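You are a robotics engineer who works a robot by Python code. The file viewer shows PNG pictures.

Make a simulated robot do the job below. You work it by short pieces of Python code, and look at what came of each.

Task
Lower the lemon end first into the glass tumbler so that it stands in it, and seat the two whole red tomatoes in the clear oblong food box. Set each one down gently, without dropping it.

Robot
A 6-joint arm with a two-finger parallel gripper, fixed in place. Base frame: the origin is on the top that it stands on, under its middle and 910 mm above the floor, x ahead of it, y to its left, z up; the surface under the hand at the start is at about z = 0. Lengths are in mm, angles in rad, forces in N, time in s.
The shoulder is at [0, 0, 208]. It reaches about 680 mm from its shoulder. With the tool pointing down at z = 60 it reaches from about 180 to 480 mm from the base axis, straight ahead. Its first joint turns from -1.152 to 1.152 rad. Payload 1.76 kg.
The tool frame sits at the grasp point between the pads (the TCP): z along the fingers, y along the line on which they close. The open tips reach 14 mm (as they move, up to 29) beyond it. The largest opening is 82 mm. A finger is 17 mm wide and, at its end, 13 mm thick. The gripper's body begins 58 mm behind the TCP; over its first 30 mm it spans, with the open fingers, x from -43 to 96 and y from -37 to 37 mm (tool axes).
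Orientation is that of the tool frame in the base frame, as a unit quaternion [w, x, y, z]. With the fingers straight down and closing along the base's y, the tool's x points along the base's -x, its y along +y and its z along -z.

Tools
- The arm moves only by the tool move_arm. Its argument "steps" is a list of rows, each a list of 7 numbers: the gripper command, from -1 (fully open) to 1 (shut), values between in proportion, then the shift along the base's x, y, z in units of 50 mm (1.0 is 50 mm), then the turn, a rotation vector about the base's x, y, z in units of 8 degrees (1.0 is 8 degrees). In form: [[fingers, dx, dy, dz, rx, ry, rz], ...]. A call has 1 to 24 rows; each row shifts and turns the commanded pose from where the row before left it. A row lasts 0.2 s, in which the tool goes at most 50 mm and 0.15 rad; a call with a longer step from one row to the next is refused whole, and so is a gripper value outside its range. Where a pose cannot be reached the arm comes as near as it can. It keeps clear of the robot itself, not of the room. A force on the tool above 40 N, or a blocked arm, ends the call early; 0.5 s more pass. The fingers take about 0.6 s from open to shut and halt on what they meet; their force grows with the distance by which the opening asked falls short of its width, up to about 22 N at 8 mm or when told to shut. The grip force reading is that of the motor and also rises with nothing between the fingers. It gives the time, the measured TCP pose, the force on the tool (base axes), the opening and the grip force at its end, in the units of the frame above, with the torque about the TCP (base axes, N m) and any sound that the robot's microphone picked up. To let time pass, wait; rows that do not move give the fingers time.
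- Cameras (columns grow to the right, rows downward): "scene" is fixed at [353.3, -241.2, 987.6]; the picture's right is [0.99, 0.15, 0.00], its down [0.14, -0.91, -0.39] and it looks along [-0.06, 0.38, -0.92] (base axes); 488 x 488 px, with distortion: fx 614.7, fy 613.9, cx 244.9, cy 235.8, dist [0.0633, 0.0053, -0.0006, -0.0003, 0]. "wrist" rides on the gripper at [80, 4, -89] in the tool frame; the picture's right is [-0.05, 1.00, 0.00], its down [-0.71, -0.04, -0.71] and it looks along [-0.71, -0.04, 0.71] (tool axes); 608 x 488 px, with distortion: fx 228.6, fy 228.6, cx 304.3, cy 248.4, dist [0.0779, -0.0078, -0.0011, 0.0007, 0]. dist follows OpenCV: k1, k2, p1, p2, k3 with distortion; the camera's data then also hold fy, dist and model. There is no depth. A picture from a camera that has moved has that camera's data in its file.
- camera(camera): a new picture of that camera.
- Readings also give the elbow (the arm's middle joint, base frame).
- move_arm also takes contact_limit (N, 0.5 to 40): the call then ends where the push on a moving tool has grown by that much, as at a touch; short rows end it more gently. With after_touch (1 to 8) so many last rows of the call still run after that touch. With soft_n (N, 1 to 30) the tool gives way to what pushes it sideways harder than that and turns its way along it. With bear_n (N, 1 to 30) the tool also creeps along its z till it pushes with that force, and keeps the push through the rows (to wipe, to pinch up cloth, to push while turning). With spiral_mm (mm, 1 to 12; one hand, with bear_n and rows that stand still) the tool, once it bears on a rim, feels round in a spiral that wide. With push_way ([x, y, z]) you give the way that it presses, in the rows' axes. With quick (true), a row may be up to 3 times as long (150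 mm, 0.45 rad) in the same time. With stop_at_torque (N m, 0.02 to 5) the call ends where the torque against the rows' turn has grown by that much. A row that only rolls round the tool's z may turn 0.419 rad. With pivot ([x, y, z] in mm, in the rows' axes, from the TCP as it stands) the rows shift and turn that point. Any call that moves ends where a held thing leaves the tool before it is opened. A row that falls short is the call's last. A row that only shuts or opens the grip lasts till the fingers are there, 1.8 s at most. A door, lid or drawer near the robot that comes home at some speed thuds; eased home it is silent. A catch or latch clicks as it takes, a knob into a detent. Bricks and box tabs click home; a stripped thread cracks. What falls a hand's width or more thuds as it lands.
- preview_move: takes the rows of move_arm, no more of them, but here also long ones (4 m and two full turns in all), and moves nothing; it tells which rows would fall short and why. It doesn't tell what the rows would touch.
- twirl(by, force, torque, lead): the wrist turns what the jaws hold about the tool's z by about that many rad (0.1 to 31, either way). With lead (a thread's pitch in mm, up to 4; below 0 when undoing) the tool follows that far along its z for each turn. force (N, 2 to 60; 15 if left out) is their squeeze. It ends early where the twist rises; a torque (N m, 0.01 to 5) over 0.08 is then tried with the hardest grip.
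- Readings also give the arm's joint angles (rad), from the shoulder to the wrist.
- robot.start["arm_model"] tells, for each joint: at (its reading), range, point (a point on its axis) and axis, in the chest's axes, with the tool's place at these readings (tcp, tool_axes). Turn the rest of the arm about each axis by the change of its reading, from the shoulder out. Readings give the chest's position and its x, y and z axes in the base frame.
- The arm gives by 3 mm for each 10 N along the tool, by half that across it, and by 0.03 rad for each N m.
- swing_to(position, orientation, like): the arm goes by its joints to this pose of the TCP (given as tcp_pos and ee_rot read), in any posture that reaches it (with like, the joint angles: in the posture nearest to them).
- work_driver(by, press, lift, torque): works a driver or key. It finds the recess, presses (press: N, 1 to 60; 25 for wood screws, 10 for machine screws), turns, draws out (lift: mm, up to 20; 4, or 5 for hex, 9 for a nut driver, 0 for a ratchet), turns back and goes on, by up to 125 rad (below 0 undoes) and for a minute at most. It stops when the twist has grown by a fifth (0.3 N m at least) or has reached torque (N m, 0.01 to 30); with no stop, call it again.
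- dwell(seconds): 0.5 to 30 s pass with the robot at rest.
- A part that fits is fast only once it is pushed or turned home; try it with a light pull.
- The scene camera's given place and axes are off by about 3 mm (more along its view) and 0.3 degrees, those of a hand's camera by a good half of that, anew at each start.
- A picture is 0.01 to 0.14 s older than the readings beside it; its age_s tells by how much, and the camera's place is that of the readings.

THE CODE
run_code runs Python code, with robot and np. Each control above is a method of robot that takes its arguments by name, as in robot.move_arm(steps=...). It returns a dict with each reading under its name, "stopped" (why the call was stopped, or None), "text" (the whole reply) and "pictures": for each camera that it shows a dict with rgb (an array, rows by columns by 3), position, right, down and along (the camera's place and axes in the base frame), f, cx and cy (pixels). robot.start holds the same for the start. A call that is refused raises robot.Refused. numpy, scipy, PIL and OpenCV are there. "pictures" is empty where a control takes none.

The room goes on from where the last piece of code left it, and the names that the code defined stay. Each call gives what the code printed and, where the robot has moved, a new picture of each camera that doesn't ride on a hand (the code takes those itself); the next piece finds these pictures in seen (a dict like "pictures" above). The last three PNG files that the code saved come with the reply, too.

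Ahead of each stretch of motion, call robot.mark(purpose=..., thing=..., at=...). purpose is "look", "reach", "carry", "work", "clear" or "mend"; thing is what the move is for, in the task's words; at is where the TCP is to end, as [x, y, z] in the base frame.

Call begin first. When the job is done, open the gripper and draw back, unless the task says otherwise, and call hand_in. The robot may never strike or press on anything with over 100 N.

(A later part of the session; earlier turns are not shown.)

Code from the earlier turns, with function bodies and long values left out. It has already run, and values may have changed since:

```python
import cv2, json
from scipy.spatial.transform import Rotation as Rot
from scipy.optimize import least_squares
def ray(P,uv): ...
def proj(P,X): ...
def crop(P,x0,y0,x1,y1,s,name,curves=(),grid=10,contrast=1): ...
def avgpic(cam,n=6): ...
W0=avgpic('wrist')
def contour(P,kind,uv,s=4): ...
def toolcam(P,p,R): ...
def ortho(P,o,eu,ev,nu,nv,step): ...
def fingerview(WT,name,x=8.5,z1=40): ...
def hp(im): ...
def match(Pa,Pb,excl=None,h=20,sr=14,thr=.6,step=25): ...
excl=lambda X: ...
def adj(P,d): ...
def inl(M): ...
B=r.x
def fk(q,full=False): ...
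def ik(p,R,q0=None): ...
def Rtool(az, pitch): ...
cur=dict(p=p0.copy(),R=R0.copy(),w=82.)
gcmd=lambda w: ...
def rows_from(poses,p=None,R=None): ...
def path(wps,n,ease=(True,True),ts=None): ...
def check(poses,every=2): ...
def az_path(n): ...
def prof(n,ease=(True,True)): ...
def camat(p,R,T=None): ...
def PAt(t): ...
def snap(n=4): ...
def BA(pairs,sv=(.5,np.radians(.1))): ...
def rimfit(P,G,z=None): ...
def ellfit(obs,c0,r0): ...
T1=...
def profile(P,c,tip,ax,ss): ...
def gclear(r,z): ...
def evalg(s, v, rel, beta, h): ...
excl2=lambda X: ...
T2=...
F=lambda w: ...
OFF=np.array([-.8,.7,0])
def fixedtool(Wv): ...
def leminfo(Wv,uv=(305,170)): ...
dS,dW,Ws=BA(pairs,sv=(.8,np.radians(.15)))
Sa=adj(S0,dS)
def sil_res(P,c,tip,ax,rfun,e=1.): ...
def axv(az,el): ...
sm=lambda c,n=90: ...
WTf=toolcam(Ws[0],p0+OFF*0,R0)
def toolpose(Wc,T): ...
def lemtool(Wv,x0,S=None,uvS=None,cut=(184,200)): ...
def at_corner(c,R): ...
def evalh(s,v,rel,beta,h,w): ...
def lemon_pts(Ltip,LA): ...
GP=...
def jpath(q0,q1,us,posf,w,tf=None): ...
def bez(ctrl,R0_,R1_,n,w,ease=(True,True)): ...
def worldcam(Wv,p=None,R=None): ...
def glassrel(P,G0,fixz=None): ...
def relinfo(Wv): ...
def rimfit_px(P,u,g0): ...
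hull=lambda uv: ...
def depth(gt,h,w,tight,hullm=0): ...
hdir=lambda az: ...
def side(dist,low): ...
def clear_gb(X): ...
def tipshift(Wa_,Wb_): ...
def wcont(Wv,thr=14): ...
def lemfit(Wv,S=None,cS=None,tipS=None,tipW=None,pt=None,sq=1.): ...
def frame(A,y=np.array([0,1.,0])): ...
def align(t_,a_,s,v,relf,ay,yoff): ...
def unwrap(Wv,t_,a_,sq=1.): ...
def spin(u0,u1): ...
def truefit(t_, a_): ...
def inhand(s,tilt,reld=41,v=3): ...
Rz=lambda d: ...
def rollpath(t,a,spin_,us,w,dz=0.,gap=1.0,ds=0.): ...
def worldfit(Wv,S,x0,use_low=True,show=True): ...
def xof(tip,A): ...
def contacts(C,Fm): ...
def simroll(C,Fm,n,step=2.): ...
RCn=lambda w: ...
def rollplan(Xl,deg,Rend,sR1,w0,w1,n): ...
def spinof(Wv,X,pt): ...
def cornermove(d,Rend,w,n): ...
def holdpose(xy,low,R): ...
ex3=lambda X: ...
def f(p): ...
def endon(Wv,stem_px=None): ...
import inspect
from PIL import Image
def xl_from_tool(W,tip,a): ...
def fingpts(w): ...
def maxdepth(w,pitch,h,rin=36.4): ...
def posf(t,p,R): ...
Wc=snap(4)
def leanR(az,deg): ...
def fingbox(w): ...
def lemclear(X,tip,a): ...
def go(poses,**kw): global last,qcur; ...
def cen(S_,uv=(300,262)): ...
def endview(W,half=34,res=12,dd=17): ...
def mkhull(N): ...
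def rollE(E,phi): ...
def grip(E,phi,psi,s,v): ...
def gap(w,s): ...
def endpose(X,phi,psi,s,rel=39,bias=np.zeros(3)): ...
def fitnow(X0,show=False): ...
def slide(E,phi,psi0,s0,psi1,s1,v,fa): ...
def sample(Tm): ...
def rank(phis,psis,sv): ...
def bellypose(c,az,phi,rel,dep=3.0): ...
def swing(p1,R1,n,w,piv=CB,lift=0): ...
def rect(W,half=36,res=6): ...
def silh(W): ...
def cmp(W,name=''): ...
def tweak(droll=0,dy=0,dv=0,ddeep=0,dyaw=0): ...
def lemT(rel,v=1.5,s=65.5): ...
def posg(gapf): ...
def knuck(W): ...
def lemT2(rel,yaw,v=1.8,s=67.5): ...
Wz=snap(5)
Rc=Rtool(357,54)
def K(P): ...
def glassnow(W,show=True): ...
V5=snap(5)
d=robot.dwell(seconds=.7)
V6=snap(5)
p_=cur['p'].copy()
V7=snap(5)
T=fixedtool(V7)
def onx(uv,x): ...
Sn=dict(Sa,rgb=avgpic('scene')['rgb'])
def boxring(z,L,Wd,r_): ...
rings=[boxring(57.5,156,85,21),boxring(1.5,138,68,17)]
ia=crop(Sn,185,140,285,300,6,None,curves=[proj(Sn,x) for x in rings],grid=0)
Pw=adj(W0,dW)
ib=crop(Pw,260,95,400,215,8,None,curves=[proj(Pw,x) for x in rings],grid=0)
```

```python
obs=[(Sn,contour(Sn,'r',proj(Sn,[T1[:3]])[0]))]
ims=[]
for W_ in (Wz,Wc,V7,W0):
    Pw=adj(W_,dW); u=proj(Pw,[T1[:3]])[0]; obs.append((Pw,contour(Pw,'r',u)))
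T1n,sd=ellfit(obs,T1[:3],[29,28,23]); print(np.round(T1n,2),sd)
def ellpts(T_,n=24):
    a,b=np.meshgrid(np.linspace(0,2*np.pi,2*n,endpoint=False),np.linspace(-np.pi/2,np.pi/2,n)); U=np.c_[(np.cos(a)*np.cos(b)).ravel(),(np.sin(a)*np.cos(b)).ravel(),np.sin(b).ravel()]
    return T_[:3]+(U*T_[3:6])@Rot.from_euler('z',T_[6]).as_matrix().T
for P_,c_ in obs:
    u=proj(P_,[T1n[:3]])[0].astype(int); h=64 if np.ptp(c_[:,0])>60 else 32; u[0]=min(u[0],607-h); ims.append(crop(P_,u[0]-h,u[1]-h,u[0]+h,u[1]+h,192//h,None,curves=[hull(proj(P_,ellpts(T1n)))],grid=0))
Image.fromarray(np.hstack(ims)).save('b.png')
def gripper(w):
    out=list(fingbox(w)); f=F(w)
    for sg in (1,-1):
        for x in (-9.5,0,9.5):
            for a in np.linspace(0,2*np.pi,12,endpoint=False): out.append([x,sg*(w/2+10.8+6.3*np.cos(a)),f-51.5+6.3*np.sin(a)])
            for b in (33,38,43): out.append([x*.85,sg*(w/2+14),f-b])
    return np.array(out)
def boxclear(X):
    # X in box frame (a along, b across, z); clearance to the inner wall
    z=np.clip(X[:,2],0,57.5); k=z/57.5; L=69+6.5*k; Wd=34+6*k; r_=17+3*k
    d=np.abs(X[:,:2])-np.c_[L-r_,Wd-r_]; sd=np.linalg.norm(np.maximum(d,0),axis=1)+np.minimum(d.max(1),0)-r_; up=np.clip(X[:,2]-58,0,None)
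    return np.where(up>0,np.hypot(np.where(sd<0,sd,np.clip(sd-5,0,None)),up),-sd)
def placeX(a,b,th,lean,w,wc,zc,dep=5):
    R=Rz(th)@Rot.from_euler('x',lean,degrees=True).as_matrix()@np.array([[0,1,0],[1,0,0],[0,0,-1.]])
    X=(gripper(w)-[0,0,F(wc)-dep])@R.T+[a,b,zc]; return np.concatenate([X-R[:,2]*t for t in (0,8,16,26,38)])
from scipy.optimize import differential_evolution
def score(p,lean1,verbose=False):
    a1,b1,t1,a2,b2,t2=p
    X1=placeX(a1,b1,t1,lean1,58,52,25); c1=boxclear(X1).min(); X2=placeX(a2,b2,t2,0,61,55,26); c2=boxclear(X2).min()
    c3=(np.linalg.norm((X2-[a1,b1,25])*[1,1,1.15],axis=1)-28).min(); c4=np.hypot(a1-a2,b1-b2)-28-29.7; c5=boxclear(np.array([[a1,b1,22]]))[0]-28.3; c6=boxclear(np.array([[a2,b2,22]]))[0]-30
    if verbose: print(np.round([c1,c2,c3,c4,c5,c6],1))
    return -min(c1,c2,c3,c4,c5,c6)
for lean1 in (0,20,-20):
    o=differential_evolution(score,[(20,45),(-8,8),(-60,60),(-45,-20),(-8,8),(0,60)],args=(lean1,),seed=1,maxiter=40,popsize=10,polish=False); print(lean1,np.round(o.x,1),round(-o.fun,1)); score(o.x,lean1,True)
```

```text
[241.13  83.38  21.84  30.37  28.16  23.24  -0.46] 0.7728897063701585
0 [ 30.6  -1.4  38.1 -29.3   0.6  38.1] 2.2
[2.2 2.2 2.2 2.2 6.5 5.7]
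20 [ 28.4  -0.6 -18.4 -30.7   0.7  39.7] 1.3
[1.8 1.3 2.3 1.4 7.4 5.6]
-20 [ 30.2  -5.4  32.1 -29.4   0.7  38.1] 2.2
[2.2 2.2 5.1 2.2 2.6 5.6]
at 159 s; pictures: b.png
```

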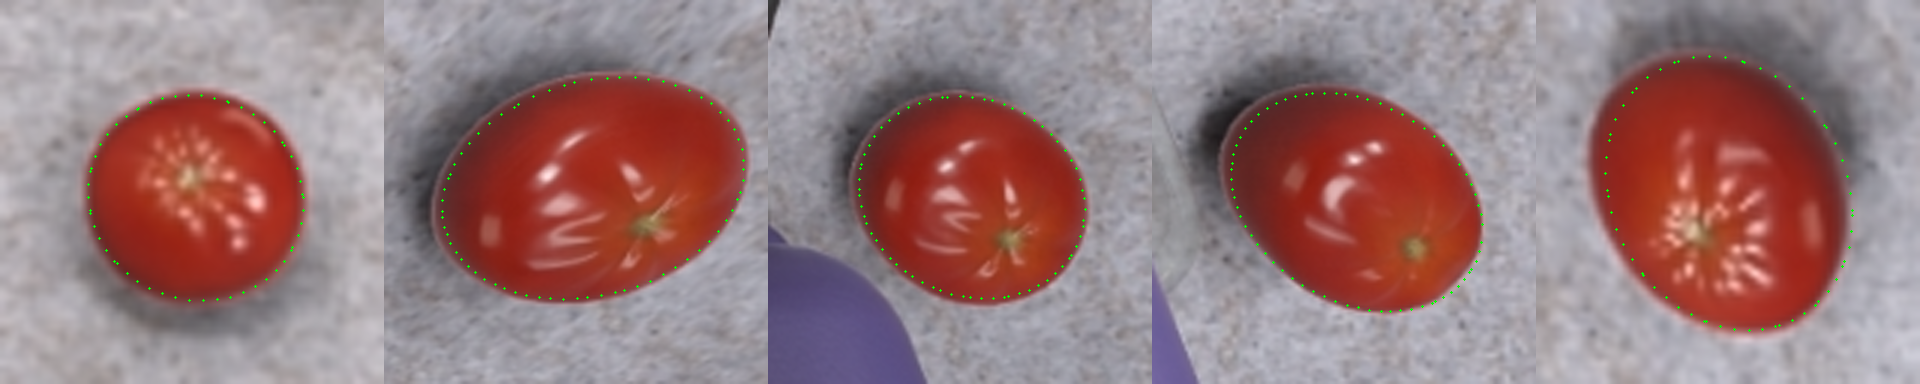

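```python
def Rlean(az,pitch,roll):
    R=Rtool(az,pitch); return R@Rot.from_euler('x',roll,degrees=True).as_matrix()
c2=np.array([535.7,-92.5,24.5])
for az,pitch,roll in ((338,72,0),(338,68,0),(338,65,0),(330,68,-5),(320,72,10),(320,72,-10),(300,78,17),(300,78,-17)):
    R=Rlean(az,pitch,roll); p=c2-R@[0,0,F(52)-5]; o=[ik(p+d_,R,np.array([.1,1,.9,.1,.8,-2.8])) for d_ in (np.zeros(3),-R[:,2]*50)]; print(az,pitch,roll,np.round(R[:,2],2),[(np.round(q,2).tolist(),round(e,1)) for q,e in o])
RB=Rz(np.degrees(B[3]))
def placeX(a,b,az,pitch,roll,w,wc,zc,dep=4,dirs=None):
    R=RB.T@Rlean(az,pitch,roll); X=(gripper_c[w]-[0,0,F(wc)-dep])@R.T+[a,b,zc]; u=np.array([0,0,1.]) if dirs is None else dirs
    return np.concatenate([X+u*t for t in (0,8,16,26,38)])
gripper_c={w:gripper(w) for w in (52,55,58,61)}
def score(p,verbose=False):
    a1,b1,z1,p1,r1,a2,b2,z2,p2,r2=p
    X1=placeX(a1,b1,z1,p1,r1,58,52,25); c1=min(boxclear(X1).min(),X1[:,2].min()-3); X2=placeX(a2,b2,z2,p2,r2,61,55,26); c2=min(boxclear(X2).min(),X2[:,2].min()-3)
    c3=(np.linalg.norm((X2-[a1,b1,25])*[1,1,1.15],axis=1)-28).min(); c4=np.hypot(a1-a2,b1-b2)-28-29.7; c5=boxclear(np.array([[a1,b1,22]]))[0]-28.3; c6=boxclear(np.array([[a2,b2,22]]))[0]-30.5
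    ln=np.degrees(np.arccos(-Rlean(z1,p1,r1)[2,2]))
    if verbose: print(np.round([c1,c2,c3,c4,c5,c6],1),'lean',round(ln))
    return -min(c1,c2,c3,c4,c5,c6)+max(0,21-ln)+.01*(abs(p2-90)+abs(r2))
for seed,r1b in ((1,(-8,8)),(2,(-25,25))):
    o=differential_evolution(score,[(-45,-20),(-8,8),(315,360),(60,90),r1b,(20,45),(-8,8),(320,360),(75,105),(-18,18)],seed=seed,maxiter=70,popsize=8,polish=False); print(np.round(o.x,1),round(-o.fun,1)); score(o.x,True)
```

```text
338 72 0 [ 0.29 -0.12 -0.95] [([0.13, 1.26, 0.51, 0.13, 1.05, -3.0], np.float64(4.1)), ([0.12, 1.06, 0.71, 0.13, 1.06, -3.0], np.float64(3.7))]
338 68 0 [ 0.35 -0.14 -0.93] [([0.12, 1.15, 0.75, 0.15, 0.87, -3.0], np.float64(1.4)), ([0.11, 0.95, 0.93, 0.16, 0.88, -3.0], np.float64(1.1))]
338 65 0 [ 0.39 -0.16 -0.91] [([0.11, 1.09, 0.88, 0.16, 0.75, -3.0], np.float64(0.0)), ([0.1, 0.89, 1.06, 0.17, 0.76, -3.0], np.float64(0.0))]
330 68 -5 [ 0.28 -0.26 -0.92] [([0.04, 1.22, 0.62, 0.4, 0.93, -3.0], np.float64(7.5)), ([0.01, 1.04, 0.79, 0.43, 0.95, -3.0], np.float64(7.3))]
320 72 10 [ 0.34 -0.06 -0.94] [([0.17, 1.17, 0.69, 0.01, 0.92, -2.65], np.float64(0.0)), ([0.17, 0.97, 0.88, 0.01, 0.93, -2.65], np.float64(0.0))]
320 72 -10 [ 0.12 -0.33 -0.94] [([-0.0, 1.3, 0.47, 0.61, 1.04, -3.0], np.float64(30.5)), ([-0.04, 1.15, 0.58, 0.64, 1.07, -3.0], np.float64(33.1))]
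300 78 17 [ 0.35 -0.03 -0.94] [([0.19, 1.17, 0.69, -0.07, 0.92, -2.26], np.float64(0.0)), ([0.2, 0.97, 0.88, -0.07, 0.93, -2.26], np.float64(0.0))]
300 78 -17 [-0.15 -0.32 -0.94] [([-0.0, 1.33, 0.42, 0.73, 1.16, -2.81], np.float64(75.0)), ([-0.03, 1.22, 0.46, 0.76, 1.19, -2.83], np.float64(85.0))]
[-30.7  -4.7 349.4  62.2  -7.9  30.5   0.6 341.8  99.5   8.1] 3.1
[3.4 3.4 3.3 3.8 3.3 5.2] lean 29
[-33.   -4.4 352.1  76.4 -21.4  28.4   0.5 341.   92.6   2.8] 3.5
[3.6 3.6 3.9 4.  3.6 5.3] lean 25
at 159 s; pictures: none, as the robot has not moved
```

```python
o=differential_evolution(score,[(-45,-20),(-8,8),(315,360),(64,64.01),(0,.01),(20,45),(-8,8),(320,360),(82,100),(-10,10)],seed=1,maxiter=50,popsize=8,polish=False); print(np.round(o.x,1),round(-o.fun,1)); score(o.x,True); plan=o.x
Rt2=Rtool(336,64); pg2=c2-OFF-Rt2@[0,0,F(52)-6]; pre2=pg2-55*Rt2[:,2]
p_=cur['p'].copy(); up=[(p_+[-.2*z,0,z],Rc,46.6) for z in (3,8,16,27)]
ctrl=[up[-1][0],up[-1][0]+[0,-8,55],pre2+[-35,60,70],pre2]
P15=up+bez(ctrl,Rc,Rt2,16,lambda t:46.6 if t<.2 else 74,ease=(False,True)); check(P15,4)
cl=[clear_gb(p+np.r_[GP[12:],gripper(w)]@R.T) for p,R,w in P15[3:]]; lem=[round(lemclear(p+gripper(w)@R.T,np.array([412,251,13.]),np.array([.12,-.08,.99])),1) for p,R,w in P15[2:9]]
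t=robot.preview_move(steps=rows_from(P15))['text']; print(cl[:7],lem,t)
```

```text
[-28.8  -5.  352.3  64.    0.   31.4   0.2 341.2  97.    9.5] 2.5
[2.7 2.8 3.  2.7 3.  5.6] lean 26
max step 32.96123413145714 0.027967713358711396
0 [405. 251. 114.] [-0.79  0.69  1.41  0.53  0.53 -2.69] 0.0 [[116, 117, 371], [245, 248, 294], [291, 257, 271]] cam [436. 250. 235.]
4 [401. 246. 148.] [-0.8   0.62  1.37  0.58  0.64 -2.74] 0.0 [[108, 110, 382], [241, 246, 324], [289, 254, 307]] cam [433. 243. 269.]
8 [421. 171. 166.] [-0.6   0.51  1.44  0.51  0.69 -2.79] 0.0 [[110, 76, 398], [269, 185, 347], [318, 188, 330]] cam [458. 163. 285.]
12 [457.  51. 152.] [-0.25  0.52  1.47  0.32  0.67 -2.87] 0.0 [[131, 34, 397], [316, 81, 340], [364, 77, 321]] cam [499.  38. 269.]
16 [495. -55. 112.] [ 0.03  0.75  1.23  0.2   0.71 -2.96] 0.0 [[175, -5, 361], [366, -11, 305], [412, -23, 285]] cam [540. -74. 227.]
19 [507. -80.  92.] [ 0.08  0.87  1.1   0.2   0.74 -2.97] 0.0 [[191, -16, 339], [383, -31, 286], [429, -45, 266]] cam [ 553. -101.  206.]
[(20.8, 102.7), (29.5, 107.1), (37.1, 111.3), (56.5, 116.5), (55.7, 124.1), (54.3, 134.5), (62.1, 144.1)] [10.2, 19.9, 29.7, 32.6, 43.9, 46.6, 56.3] every row is in reach
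at 159 s; pictures: scene
```

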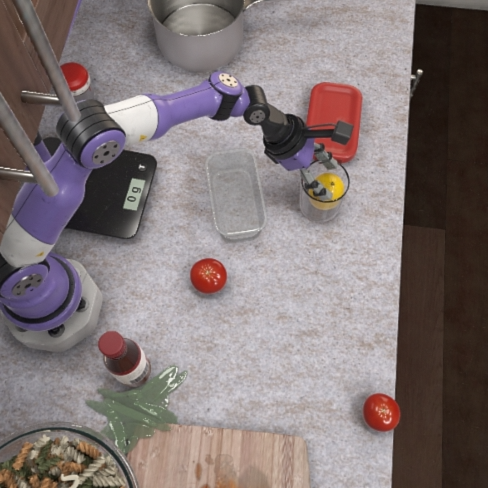

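```python
robot.mark(purpose="clear",thing="lemon",at=[float(x) for x in up[-1][0]])
r=go(up)
assert not r['stopped']
robot.mark(purpose="reach",thing="tomato",at=[float(x) for x in pg2])
r=go(bez(ctrl,Rc,Rt2,16,lambda t:46.6 if t<.15 else 74)); V8=snap(5); S8=dict(Sa,rgb=avgpic('scene')['rgb'])
Pw=camat(V8['tcp']+OFF,V8['R'],fixedtool(V8)); cw_=contour(Pw,'r',proj(Pw,[c2])[0]); cs_=contour(S8,'r',proj(S8,[c2])[0])
def tomfit(obs,c0,r0,zc=None):
    D=[(P['position'],ray(P,c[::4])) for P,c in obs]
    def res(p):
        A=np.diag(1/p[3:6])@Rot.from_euler('z',-p[6]).as_matrix(); out=[[(p[5]-r0[2])*2,(p[2]-(c0[2] if zc is None else zc))*2]]
        for o,d in D:
            oo=A@(o-p[:3]);dd=d@A.T;dd/=np.linalg.norm(dd,axis=1)[:,None]; out.append((np.linalg.norm(np.cross(dd,oo),axis=1)-1)*27)
        return np.concatenate(out)
    r=least_squares(res,np.r_[c0,r0,.3],loss='soft_l1',f_scale=.5); return r.x,np.std(r.fun)
T2n,sd=tomfit([(Pw,cw_),(S8,cs_)],c2,[28,27,23]); print(np.round(T2n,2),sd)
u=proj(Pw,[T2n[:3]])[0].astype(int); Image.fromarray(crop(Pw,u[0]-70,u[1]-70,u[0]+70,u[1]+70,6,None,curves=[hull(proj(Pw,ellpts(T2n)))],grid=0)).save('b.png')
```

```text
time_s: 160.6
tcp_pos: [399.0, 252.6, 138.3]
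contact_force: [-0.2, -0.2, -0.1]
moment: [-0.01, 0.01, 0.02]
grip_width: 46.5
gripper_force: 0.0
joint angles: [-0.81, 0.628, 0.0, 1.405, 0.569, 0.583, -2.726]
err [-1.3  1.5  0.1] [-0.17 -0.25  0.17]
time_s: 164.2
tcp_pos: [506.1, -80.1, 90.2]
contact_force: [0.5, 0.3, -1.2]
moment: [-0.01, 0.01, -0.01]
grip_width: 74.4
gripper_force: 0.0
joint angles: [0.082, 0.864, 0.0, 1.103, 0.194, 0.731, -2.969]
err [-0.5 -0.2 -1.5] [ 0.05 -0.24 -0.02]
[535.19 -94.44  26.45  27.02  26.21  23.07  -0.43] 0.6383846448294895
at 164 s; pictures: scene, w.png, b.png
```

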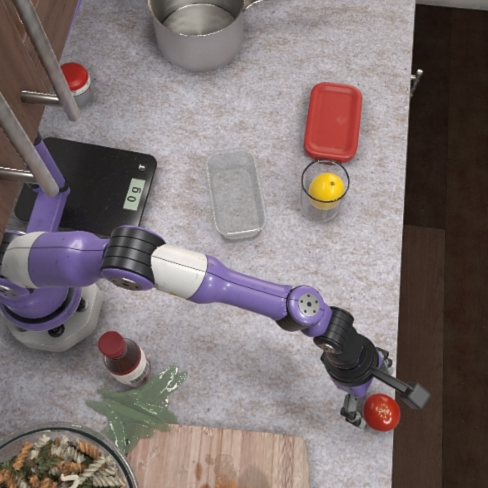

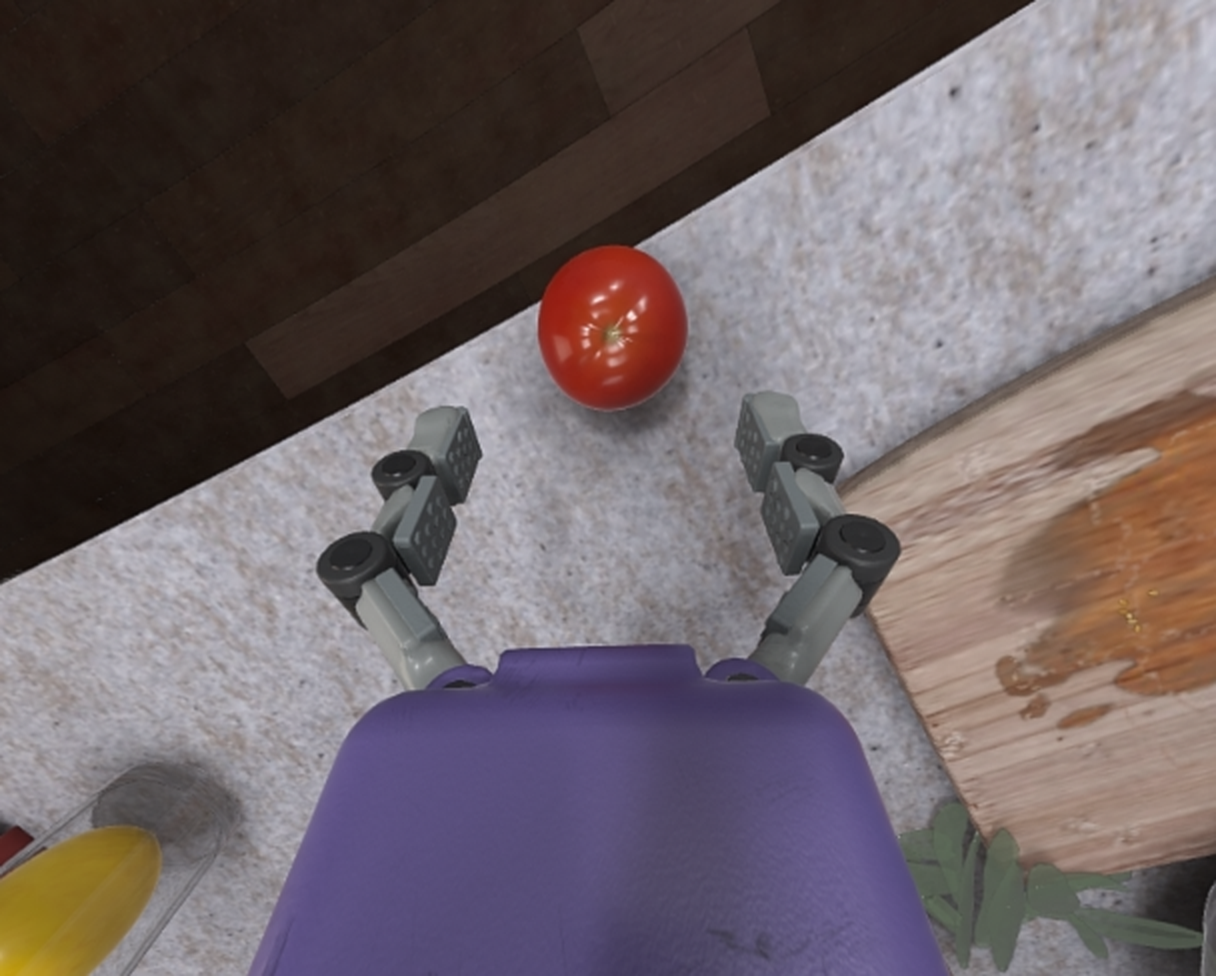

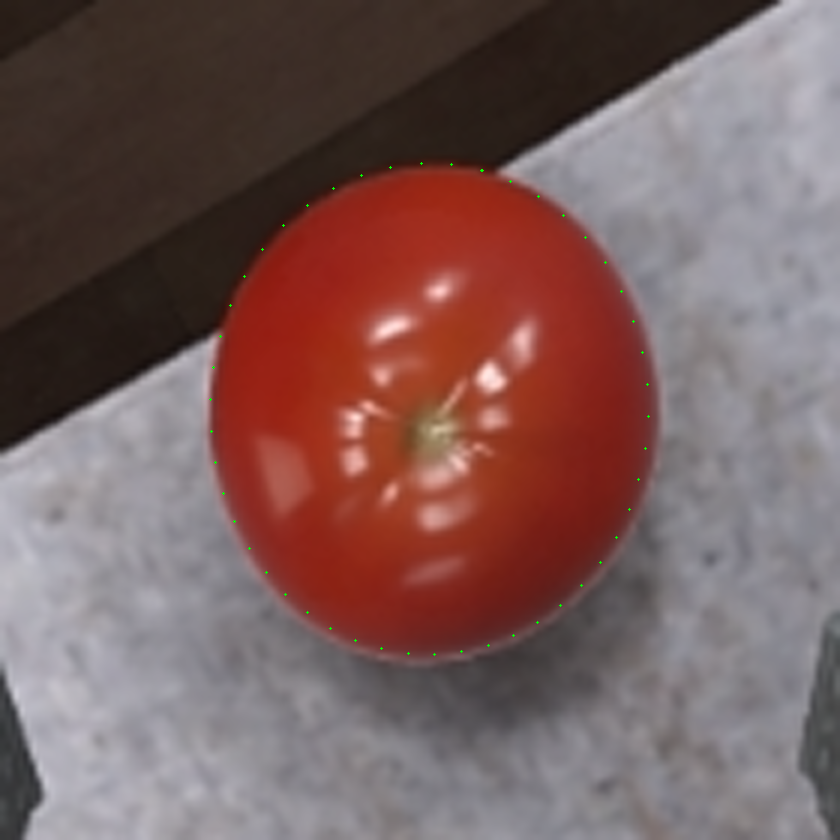

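```python
T2w,sd=tomfit([(Pw,cw_)],[535,-94,24],[28,27,22.5]); print(np.round(T2w,2),sd)
c2=T2w[:3].copy(); pg2=c2-OFF+[.4,0,.8]-Rt2@[0,0,F(52)-6]; p_=cur['p'].copy()
P16=[(p_+(pg2-p_)*t,Rt2,74 if t<.8 else 66) for t in prof(7)]; t=robot.preview_move(steps=rows_from(P16))['text']; print(t,(pg2+gripper(52)@Rt2.T)[:,2].min(),(pg2+gripper(74)@Rt2.T)[:,1].min()); assert 'every row' in t
robot.mark(purpose="reach",thing="tomato",at=[float(x) for x in pg2])
r=go(P16); V9=snap(5)
def tomtool(W,c,rr0):
    pt=W['tcp']+OFF; Pw=camat(pt,W['R'],fixedtool(W)); Tt,sd=tomfit([(Pw,contour(Pw,'r',proj(Pw,[c])[0]))],c,rr0); print(np.round(Tt,1),round(sd,2),'in tool',np.round(W['R'].T@(Tt[:3]-pt),1)); return Tt
Tt=tomtool(V9,c2,[28,27,22.5])
```

```text
[535.24 -94.61  24.    27.16  26.56  22.5   -0.59] 0.2510997415742149
every row is in reach 14.153604370425338 -143.2603429610623
time_s: 165.9
tcp_pos: [528.2, -92.3, 41.4]
contact_force: [0.3, 0.7, -1.0]
moment: [0.02, -0.02, 0.0]
grip_width: 66.3
gripper_force: 0.1
joint angles: [0.106, 1.087, 0.0, 0.897, 0.178, 0.714, -2.978]
err [-0.3 -0.5 -1.2] [-0.04 -0.1  -0.05]
[535.9 -95.   24.   27.3  26.6  22.5  -0.5] 0.22 in tool [ 0.6 -0.3 19.7]
at 166 s; pictures: scene, w.png
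```

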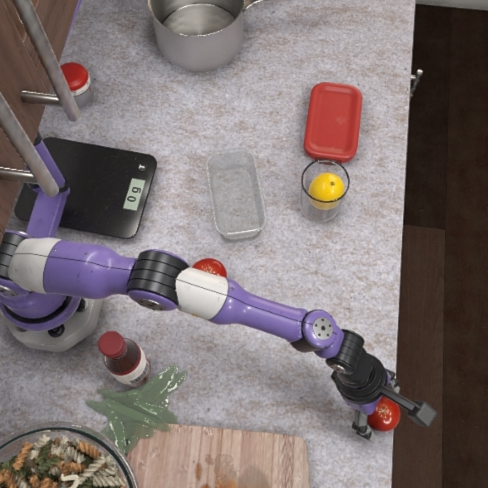

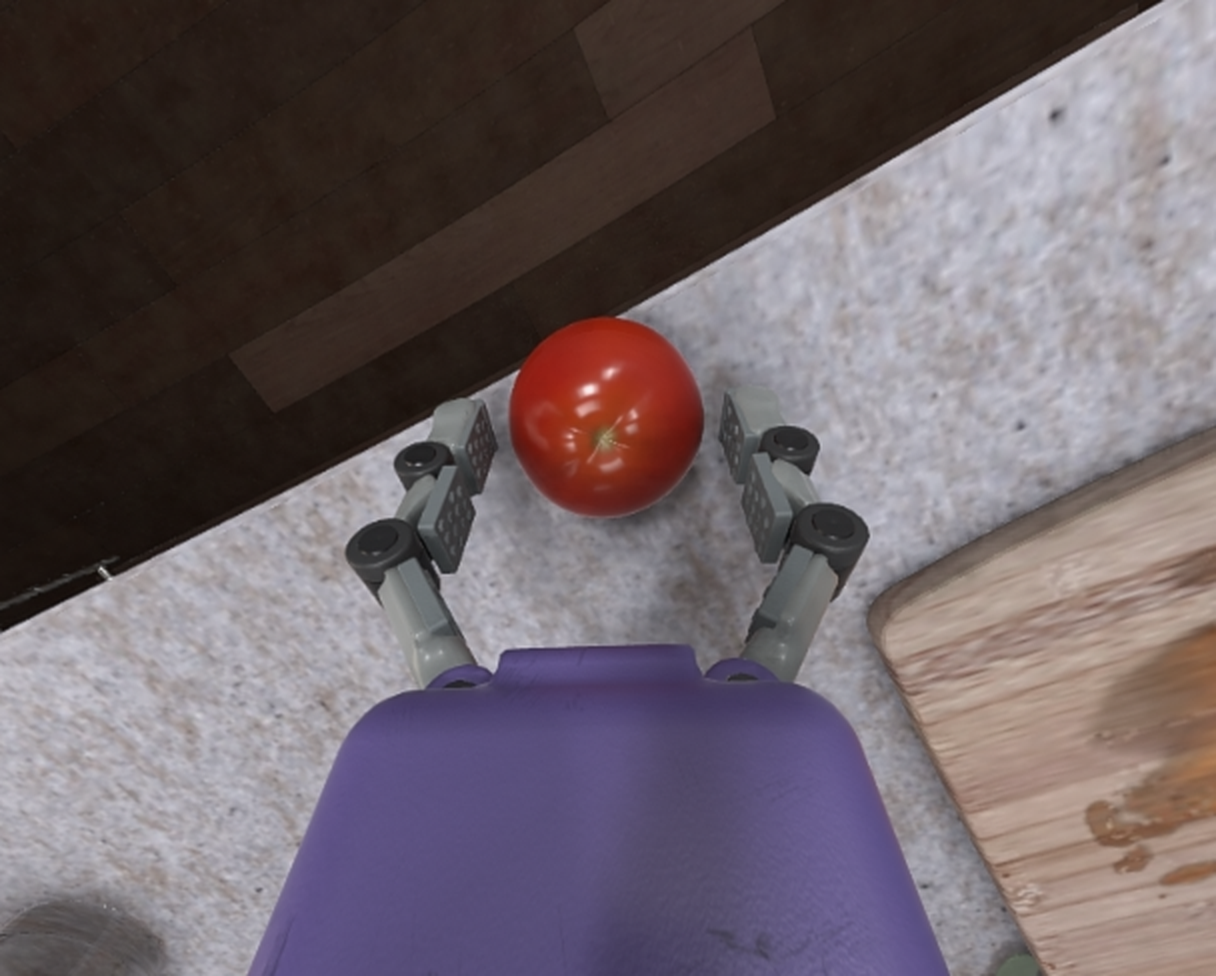

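```python
r=go([(cur['p'],Rt2,57),(cur['p'],Rt2,49)]); V10=snap(4); Tt=tomtool(V10,c2,[28,27,22.5])
```

```text
time_s: 167.3
tcp_pos: [527.3, -92.2, 43.9]
contact_force: [0.0, 0.2, 1.1]
mean force: [0.04, -0.1, 0.59]
moment: [0.02, 0.0, 0.01]
grip_width: 51.9
gripper_force: 7.8
joint angles: [0.106, 1.084, 0.0, 0.901, 0.178, 0.714, -2.976]
err [-1.2 -0.4  1.3] [ 0.07 -0.13 -0.02]
[535.5 -94.6  24.   27.9  25.7  22.6  -0.6] 0.93 in tool [-0.2 -0.8 22. ]
at 167 s; pictures: scene, w.png
```

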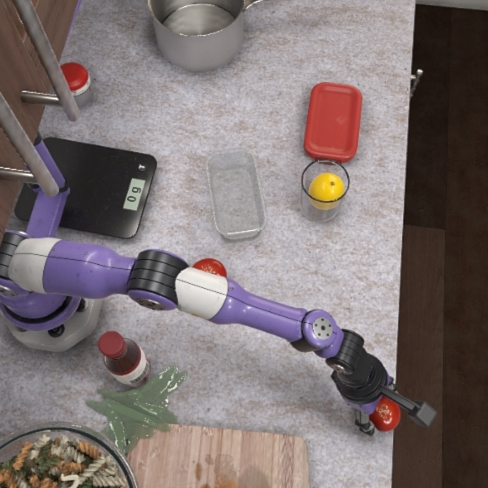

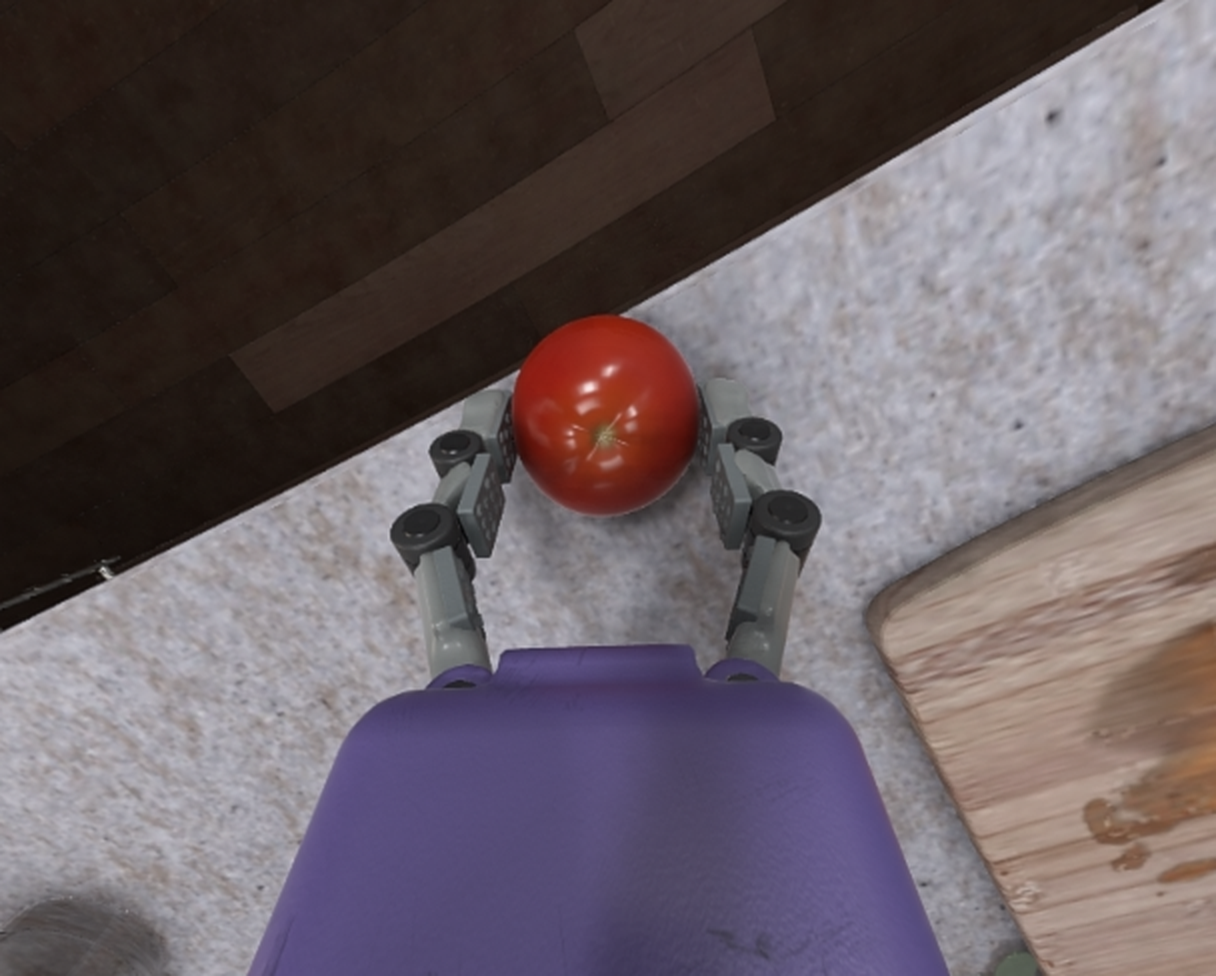

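```python
cT=np.array([.3,0,20.5])
def boxw(a,b,z): return np.r_[B[:2],0]+RB@np.array([a,b,z])
Rp2=Rtool(352,64); pl2=boxw(-29,-4.5,26)-OFF-Rp2@cT; ab2=pl2+[0,0,58]; p_=cur['p'].copy()
P17=path([(p_+[-10,3,18],Rt2,49),(p_+[-70,55,62],Rtool(339,64),49),(ab2+[62,-78,24],Rtool(349,64),49),(ab2+[8,-12,19],Rp2,49),(ab2,Rp2,49)],22,ts=np.array([0,.1,.3,.65,.88,1])); check(P17,5)
tp=ellpts(np.r_[0,0,0,28,28,24,0]); print([(clear_gb(p+R@cT+tp)[1],*clear_gb(p+np.r_[GP[12:],gripper(52)]@R.T)) for p,R,w in P17[11:]])
t=robot.preview_move(steps=rows_from(P17))['text']; print(t); assert 'every row' in t and min(clear_gb(p+R@cT+tp)[1] for p,R,w in P17[:-3])>8
robot.mark(purpose="carry",thing="tomato",at=[float(x) for x in pl2])
r=go(P17); V11=snap(6)
def boxview(W,sc=4):
    Pw=camat(W['tcp']+OFF,W['R'],fixedtool(W)); Image.fromarray(crop(Pw,90,100,430,330,sc,None,curves=[proj(Pw,x[::3]) for x in rings],grid=0)).save('b.png'); print('camera-based TCP',np.round(toolpose(adj(W,dW),WTf)[0],1),'reading+OFF',W['tcp']+OFF)
boxview(V11)
```

```text
max step 34.82101836293319 0.026245552661569038
0 [528. -92.  45.] [ 0.11  1.08  0.89  0.18  0.72 -2.98] 0.0 [[214, -23, 295], [405, -43, 239], [450, -57, 220]] cam [ 575. -113.  159.]
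5 [480. -58.  94.] [ 0.04  0.72  1.34  0.18  0.64 -2.94] 0.0 [[171, -7, 364], [357, -15, 293], [401, -26, 269]] cam [528. -77. 208.]
10 [383.  57. 121.] [-0.3   0.31  1.88  0.28  0.54 -2.77] 0.0 [[90, 28, 420], [258, 81, 325], [301, 79, 296]] cam [432.  43. 235.]
15 [299. 164. 125.] [-0.77  0.2   2.03  0.44  0.59 -2.51] 0.0 [[50, 49, 429], [173, 168, 328], [215, 178, 300]] cam [350. 156. 239.]
20 [269. 203. 105.] [-0.94  0.27  2.04  0.48  0.56 -2.37] 0.0 [[50, 69, 424], [146, 201, 310], [185, 215, 280]] cam [320. 196. 219.]
21 [269. 204. 102.] [-0.95  0.27  2.04  0.47  0.55 -2.36] 0.0 [[50, 70, 423], [146, 202, 308], [185, 216, 277]] cam [320. 197. 216.]
[(83.0, 96.2, 83.2), (57.8, 79.1, 59.6), (40.0, 68.9, 44.9), (28.7, 64.9, 39.5), (24.7, 65.9, 38.6), (23.3, 70.4, 37.2), (21.5, 75.4, 35.3), (17.0, 78.4, 30.9), (10.1, 80.1, 24.0), (4.7, 81.2, 18.6), (2.0, 81.5, 15.9)]
every row is in reach
time_s: 171.9
tcp_pos: [268.7, 204.7, 100.7]
contact_force: [0.1, -0.5, 0.1]
moment: [0.01, 0.04, -0.02]
grip_width: 51.7
gripper_force: 6.6
joint angles: [-0.953, 0.279, 0.0, 2.037, 0.48, 0.55, -2.358]
err [-0.2  0.9 -1.6] [-0.01 -0.07 -0.12]
camera-based TCP [271.1 206.5 103.2] reading+OFF [267.9 205.4 100.7]
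at 172 s; pictures: scene, w.png, b.png
```

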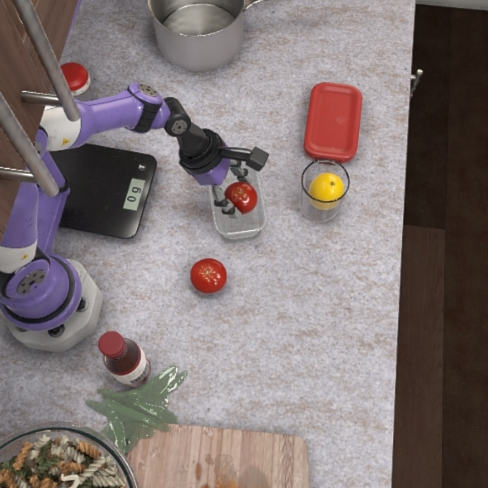

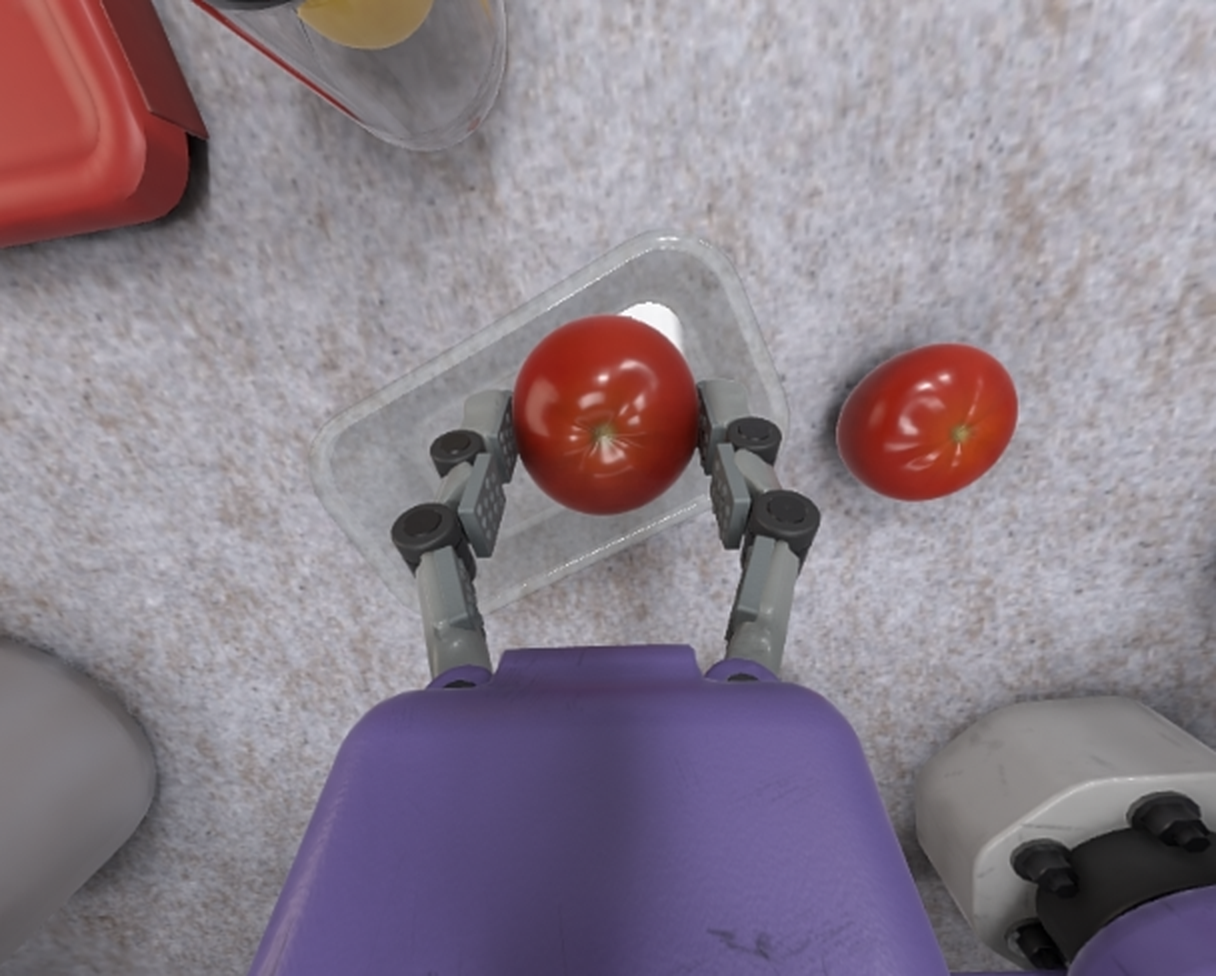

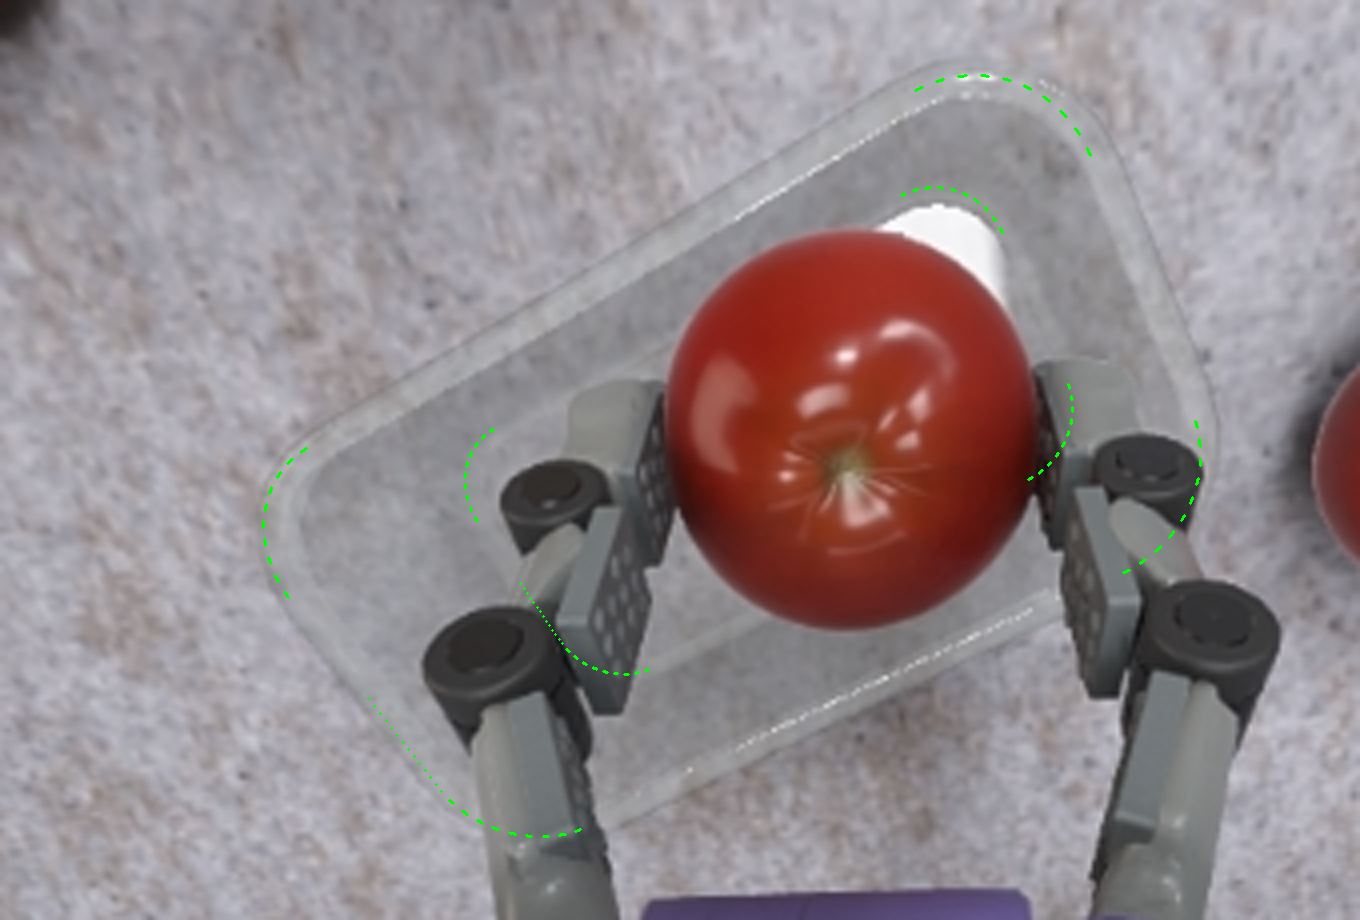

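```python
def boxortho(W,z,res=8,marks=(),P=None):
    Pw=camat(W['tcp']+OFF,W['R'],fixedtool(W)) if P is None else P; a=np.arange(-95,95,1/res); b=np.arange(-55,55,1/res); A_,B_=np.meshgrid(a,b); X=np.c_[A_.ravel(),B_.ravel(),np.full(A_.size,z)]@RB.T+[B[0],B[1],0]
    u=proj(Pw,X).reshape(*A_.shape,2).astype(np.float32); im=cv2.remap(np.asarray(Pw['rgb']).astype(np.float32),u[...,0],u[...,1],cv2.INTER_CUBIC); im=np.clip((im-150)*2.2+130,0,255).astype(np.uint8); im=np.ascontiguousarray(im)
    for x in range(-90,91,10):
        cv2.putText(im,str(x),(int((x+95)*res)-10,12),0,.45,(255,255,0))
        for y in range(-50,51,10): cv2.circle(im,(int((x+95)*res),int((y+55)*res)),1,(0,0,255),-1)
    for y in range(-50,51,10): cv2.putText(im,str(y),(0,int((y+55)*res)+4),0,.45,(255,255,0))
    for m in marks:
        for x,y in m[:,:2]: cv2.circle(im,(int((x+95)*res),int((y+55)*res)),1,(0,255,0),-1)
    return im
Image.fromarray(np.vstack([boxortho(V11,57.5),boxortho(V11,2)])).save('b.png')
print('tomato centre in box frame',RB.T@(V11['tcp']+OFF+V11['R']@cT-[B[0],B[1],0]))
```

```text
tomato centre in box frame [-28.14444487  -4.54050577  82.41705893]
at 172 s; pictures: b.png
```

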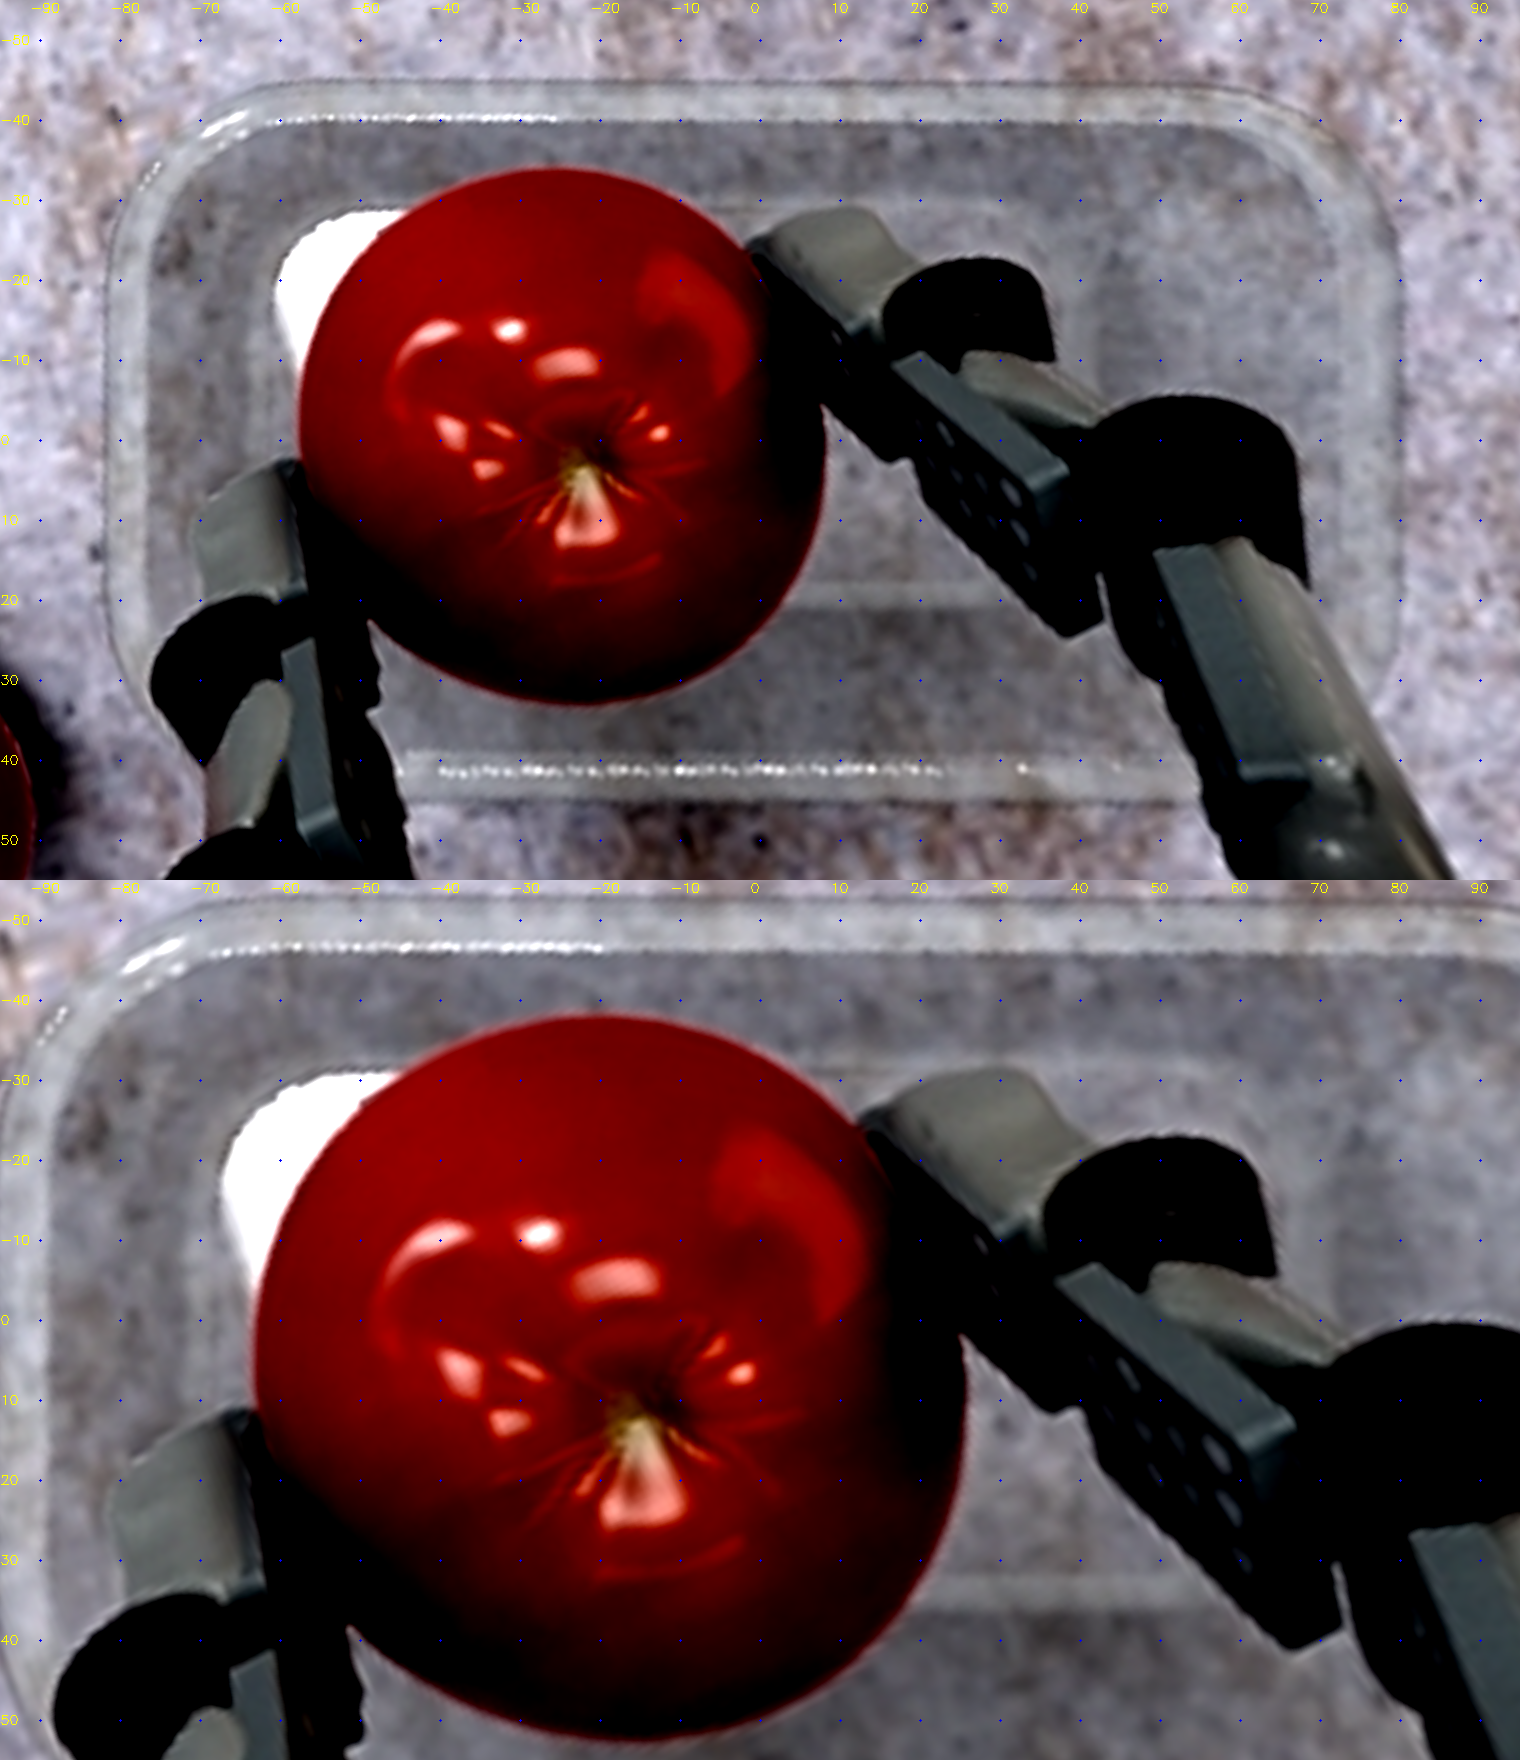

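```python
p_=cur['p'].copy(); sh=RB@np.array([-2.3,.3,0]); zs=np.cumsum([3,5,5,5,5,5,5,5,5,4,3,2,1.5,1,1,.8,.8,.8,.8,.8,.8,.8])
r=go([(p_+sh*min(1,z/15)-[0,0,z],Rp2,49) for z in zs],contact_limit=2.2); V12=snap(6); print('tomato centre in box frame',RB.T@(V12['tcp']+OFF+V12['R']@cT-[B[0],B[1],0]))
Image.fromarray(boxortho(V12,57.5)).save('b.png')
```

```text
time_s: 175.9
tcp_pos: [267.0, 200.9, 45.2]
contact_force: [-0.1, -0.2, 0.7]
moment: [-0.03, 0.0, 0.02]
grip_width: 51.7
gripper_force: 7.0
joint angles: [-0.939, 0.435, 0.0, 2.093, 0.429, 0.353, -2.265]
stopped in row 17: the force on the tool changed by as much as was asked; the commanded pose now lies on the row's line, as far along as the tool got
err [-2.3 -0.7 -0. ] [-0.06 -0.42 -0.01]
tomato centre in box frame [-31.3060956   -1.90575564  26.97599702]
at 176 s; pictures: scene, w.png, b.png
```

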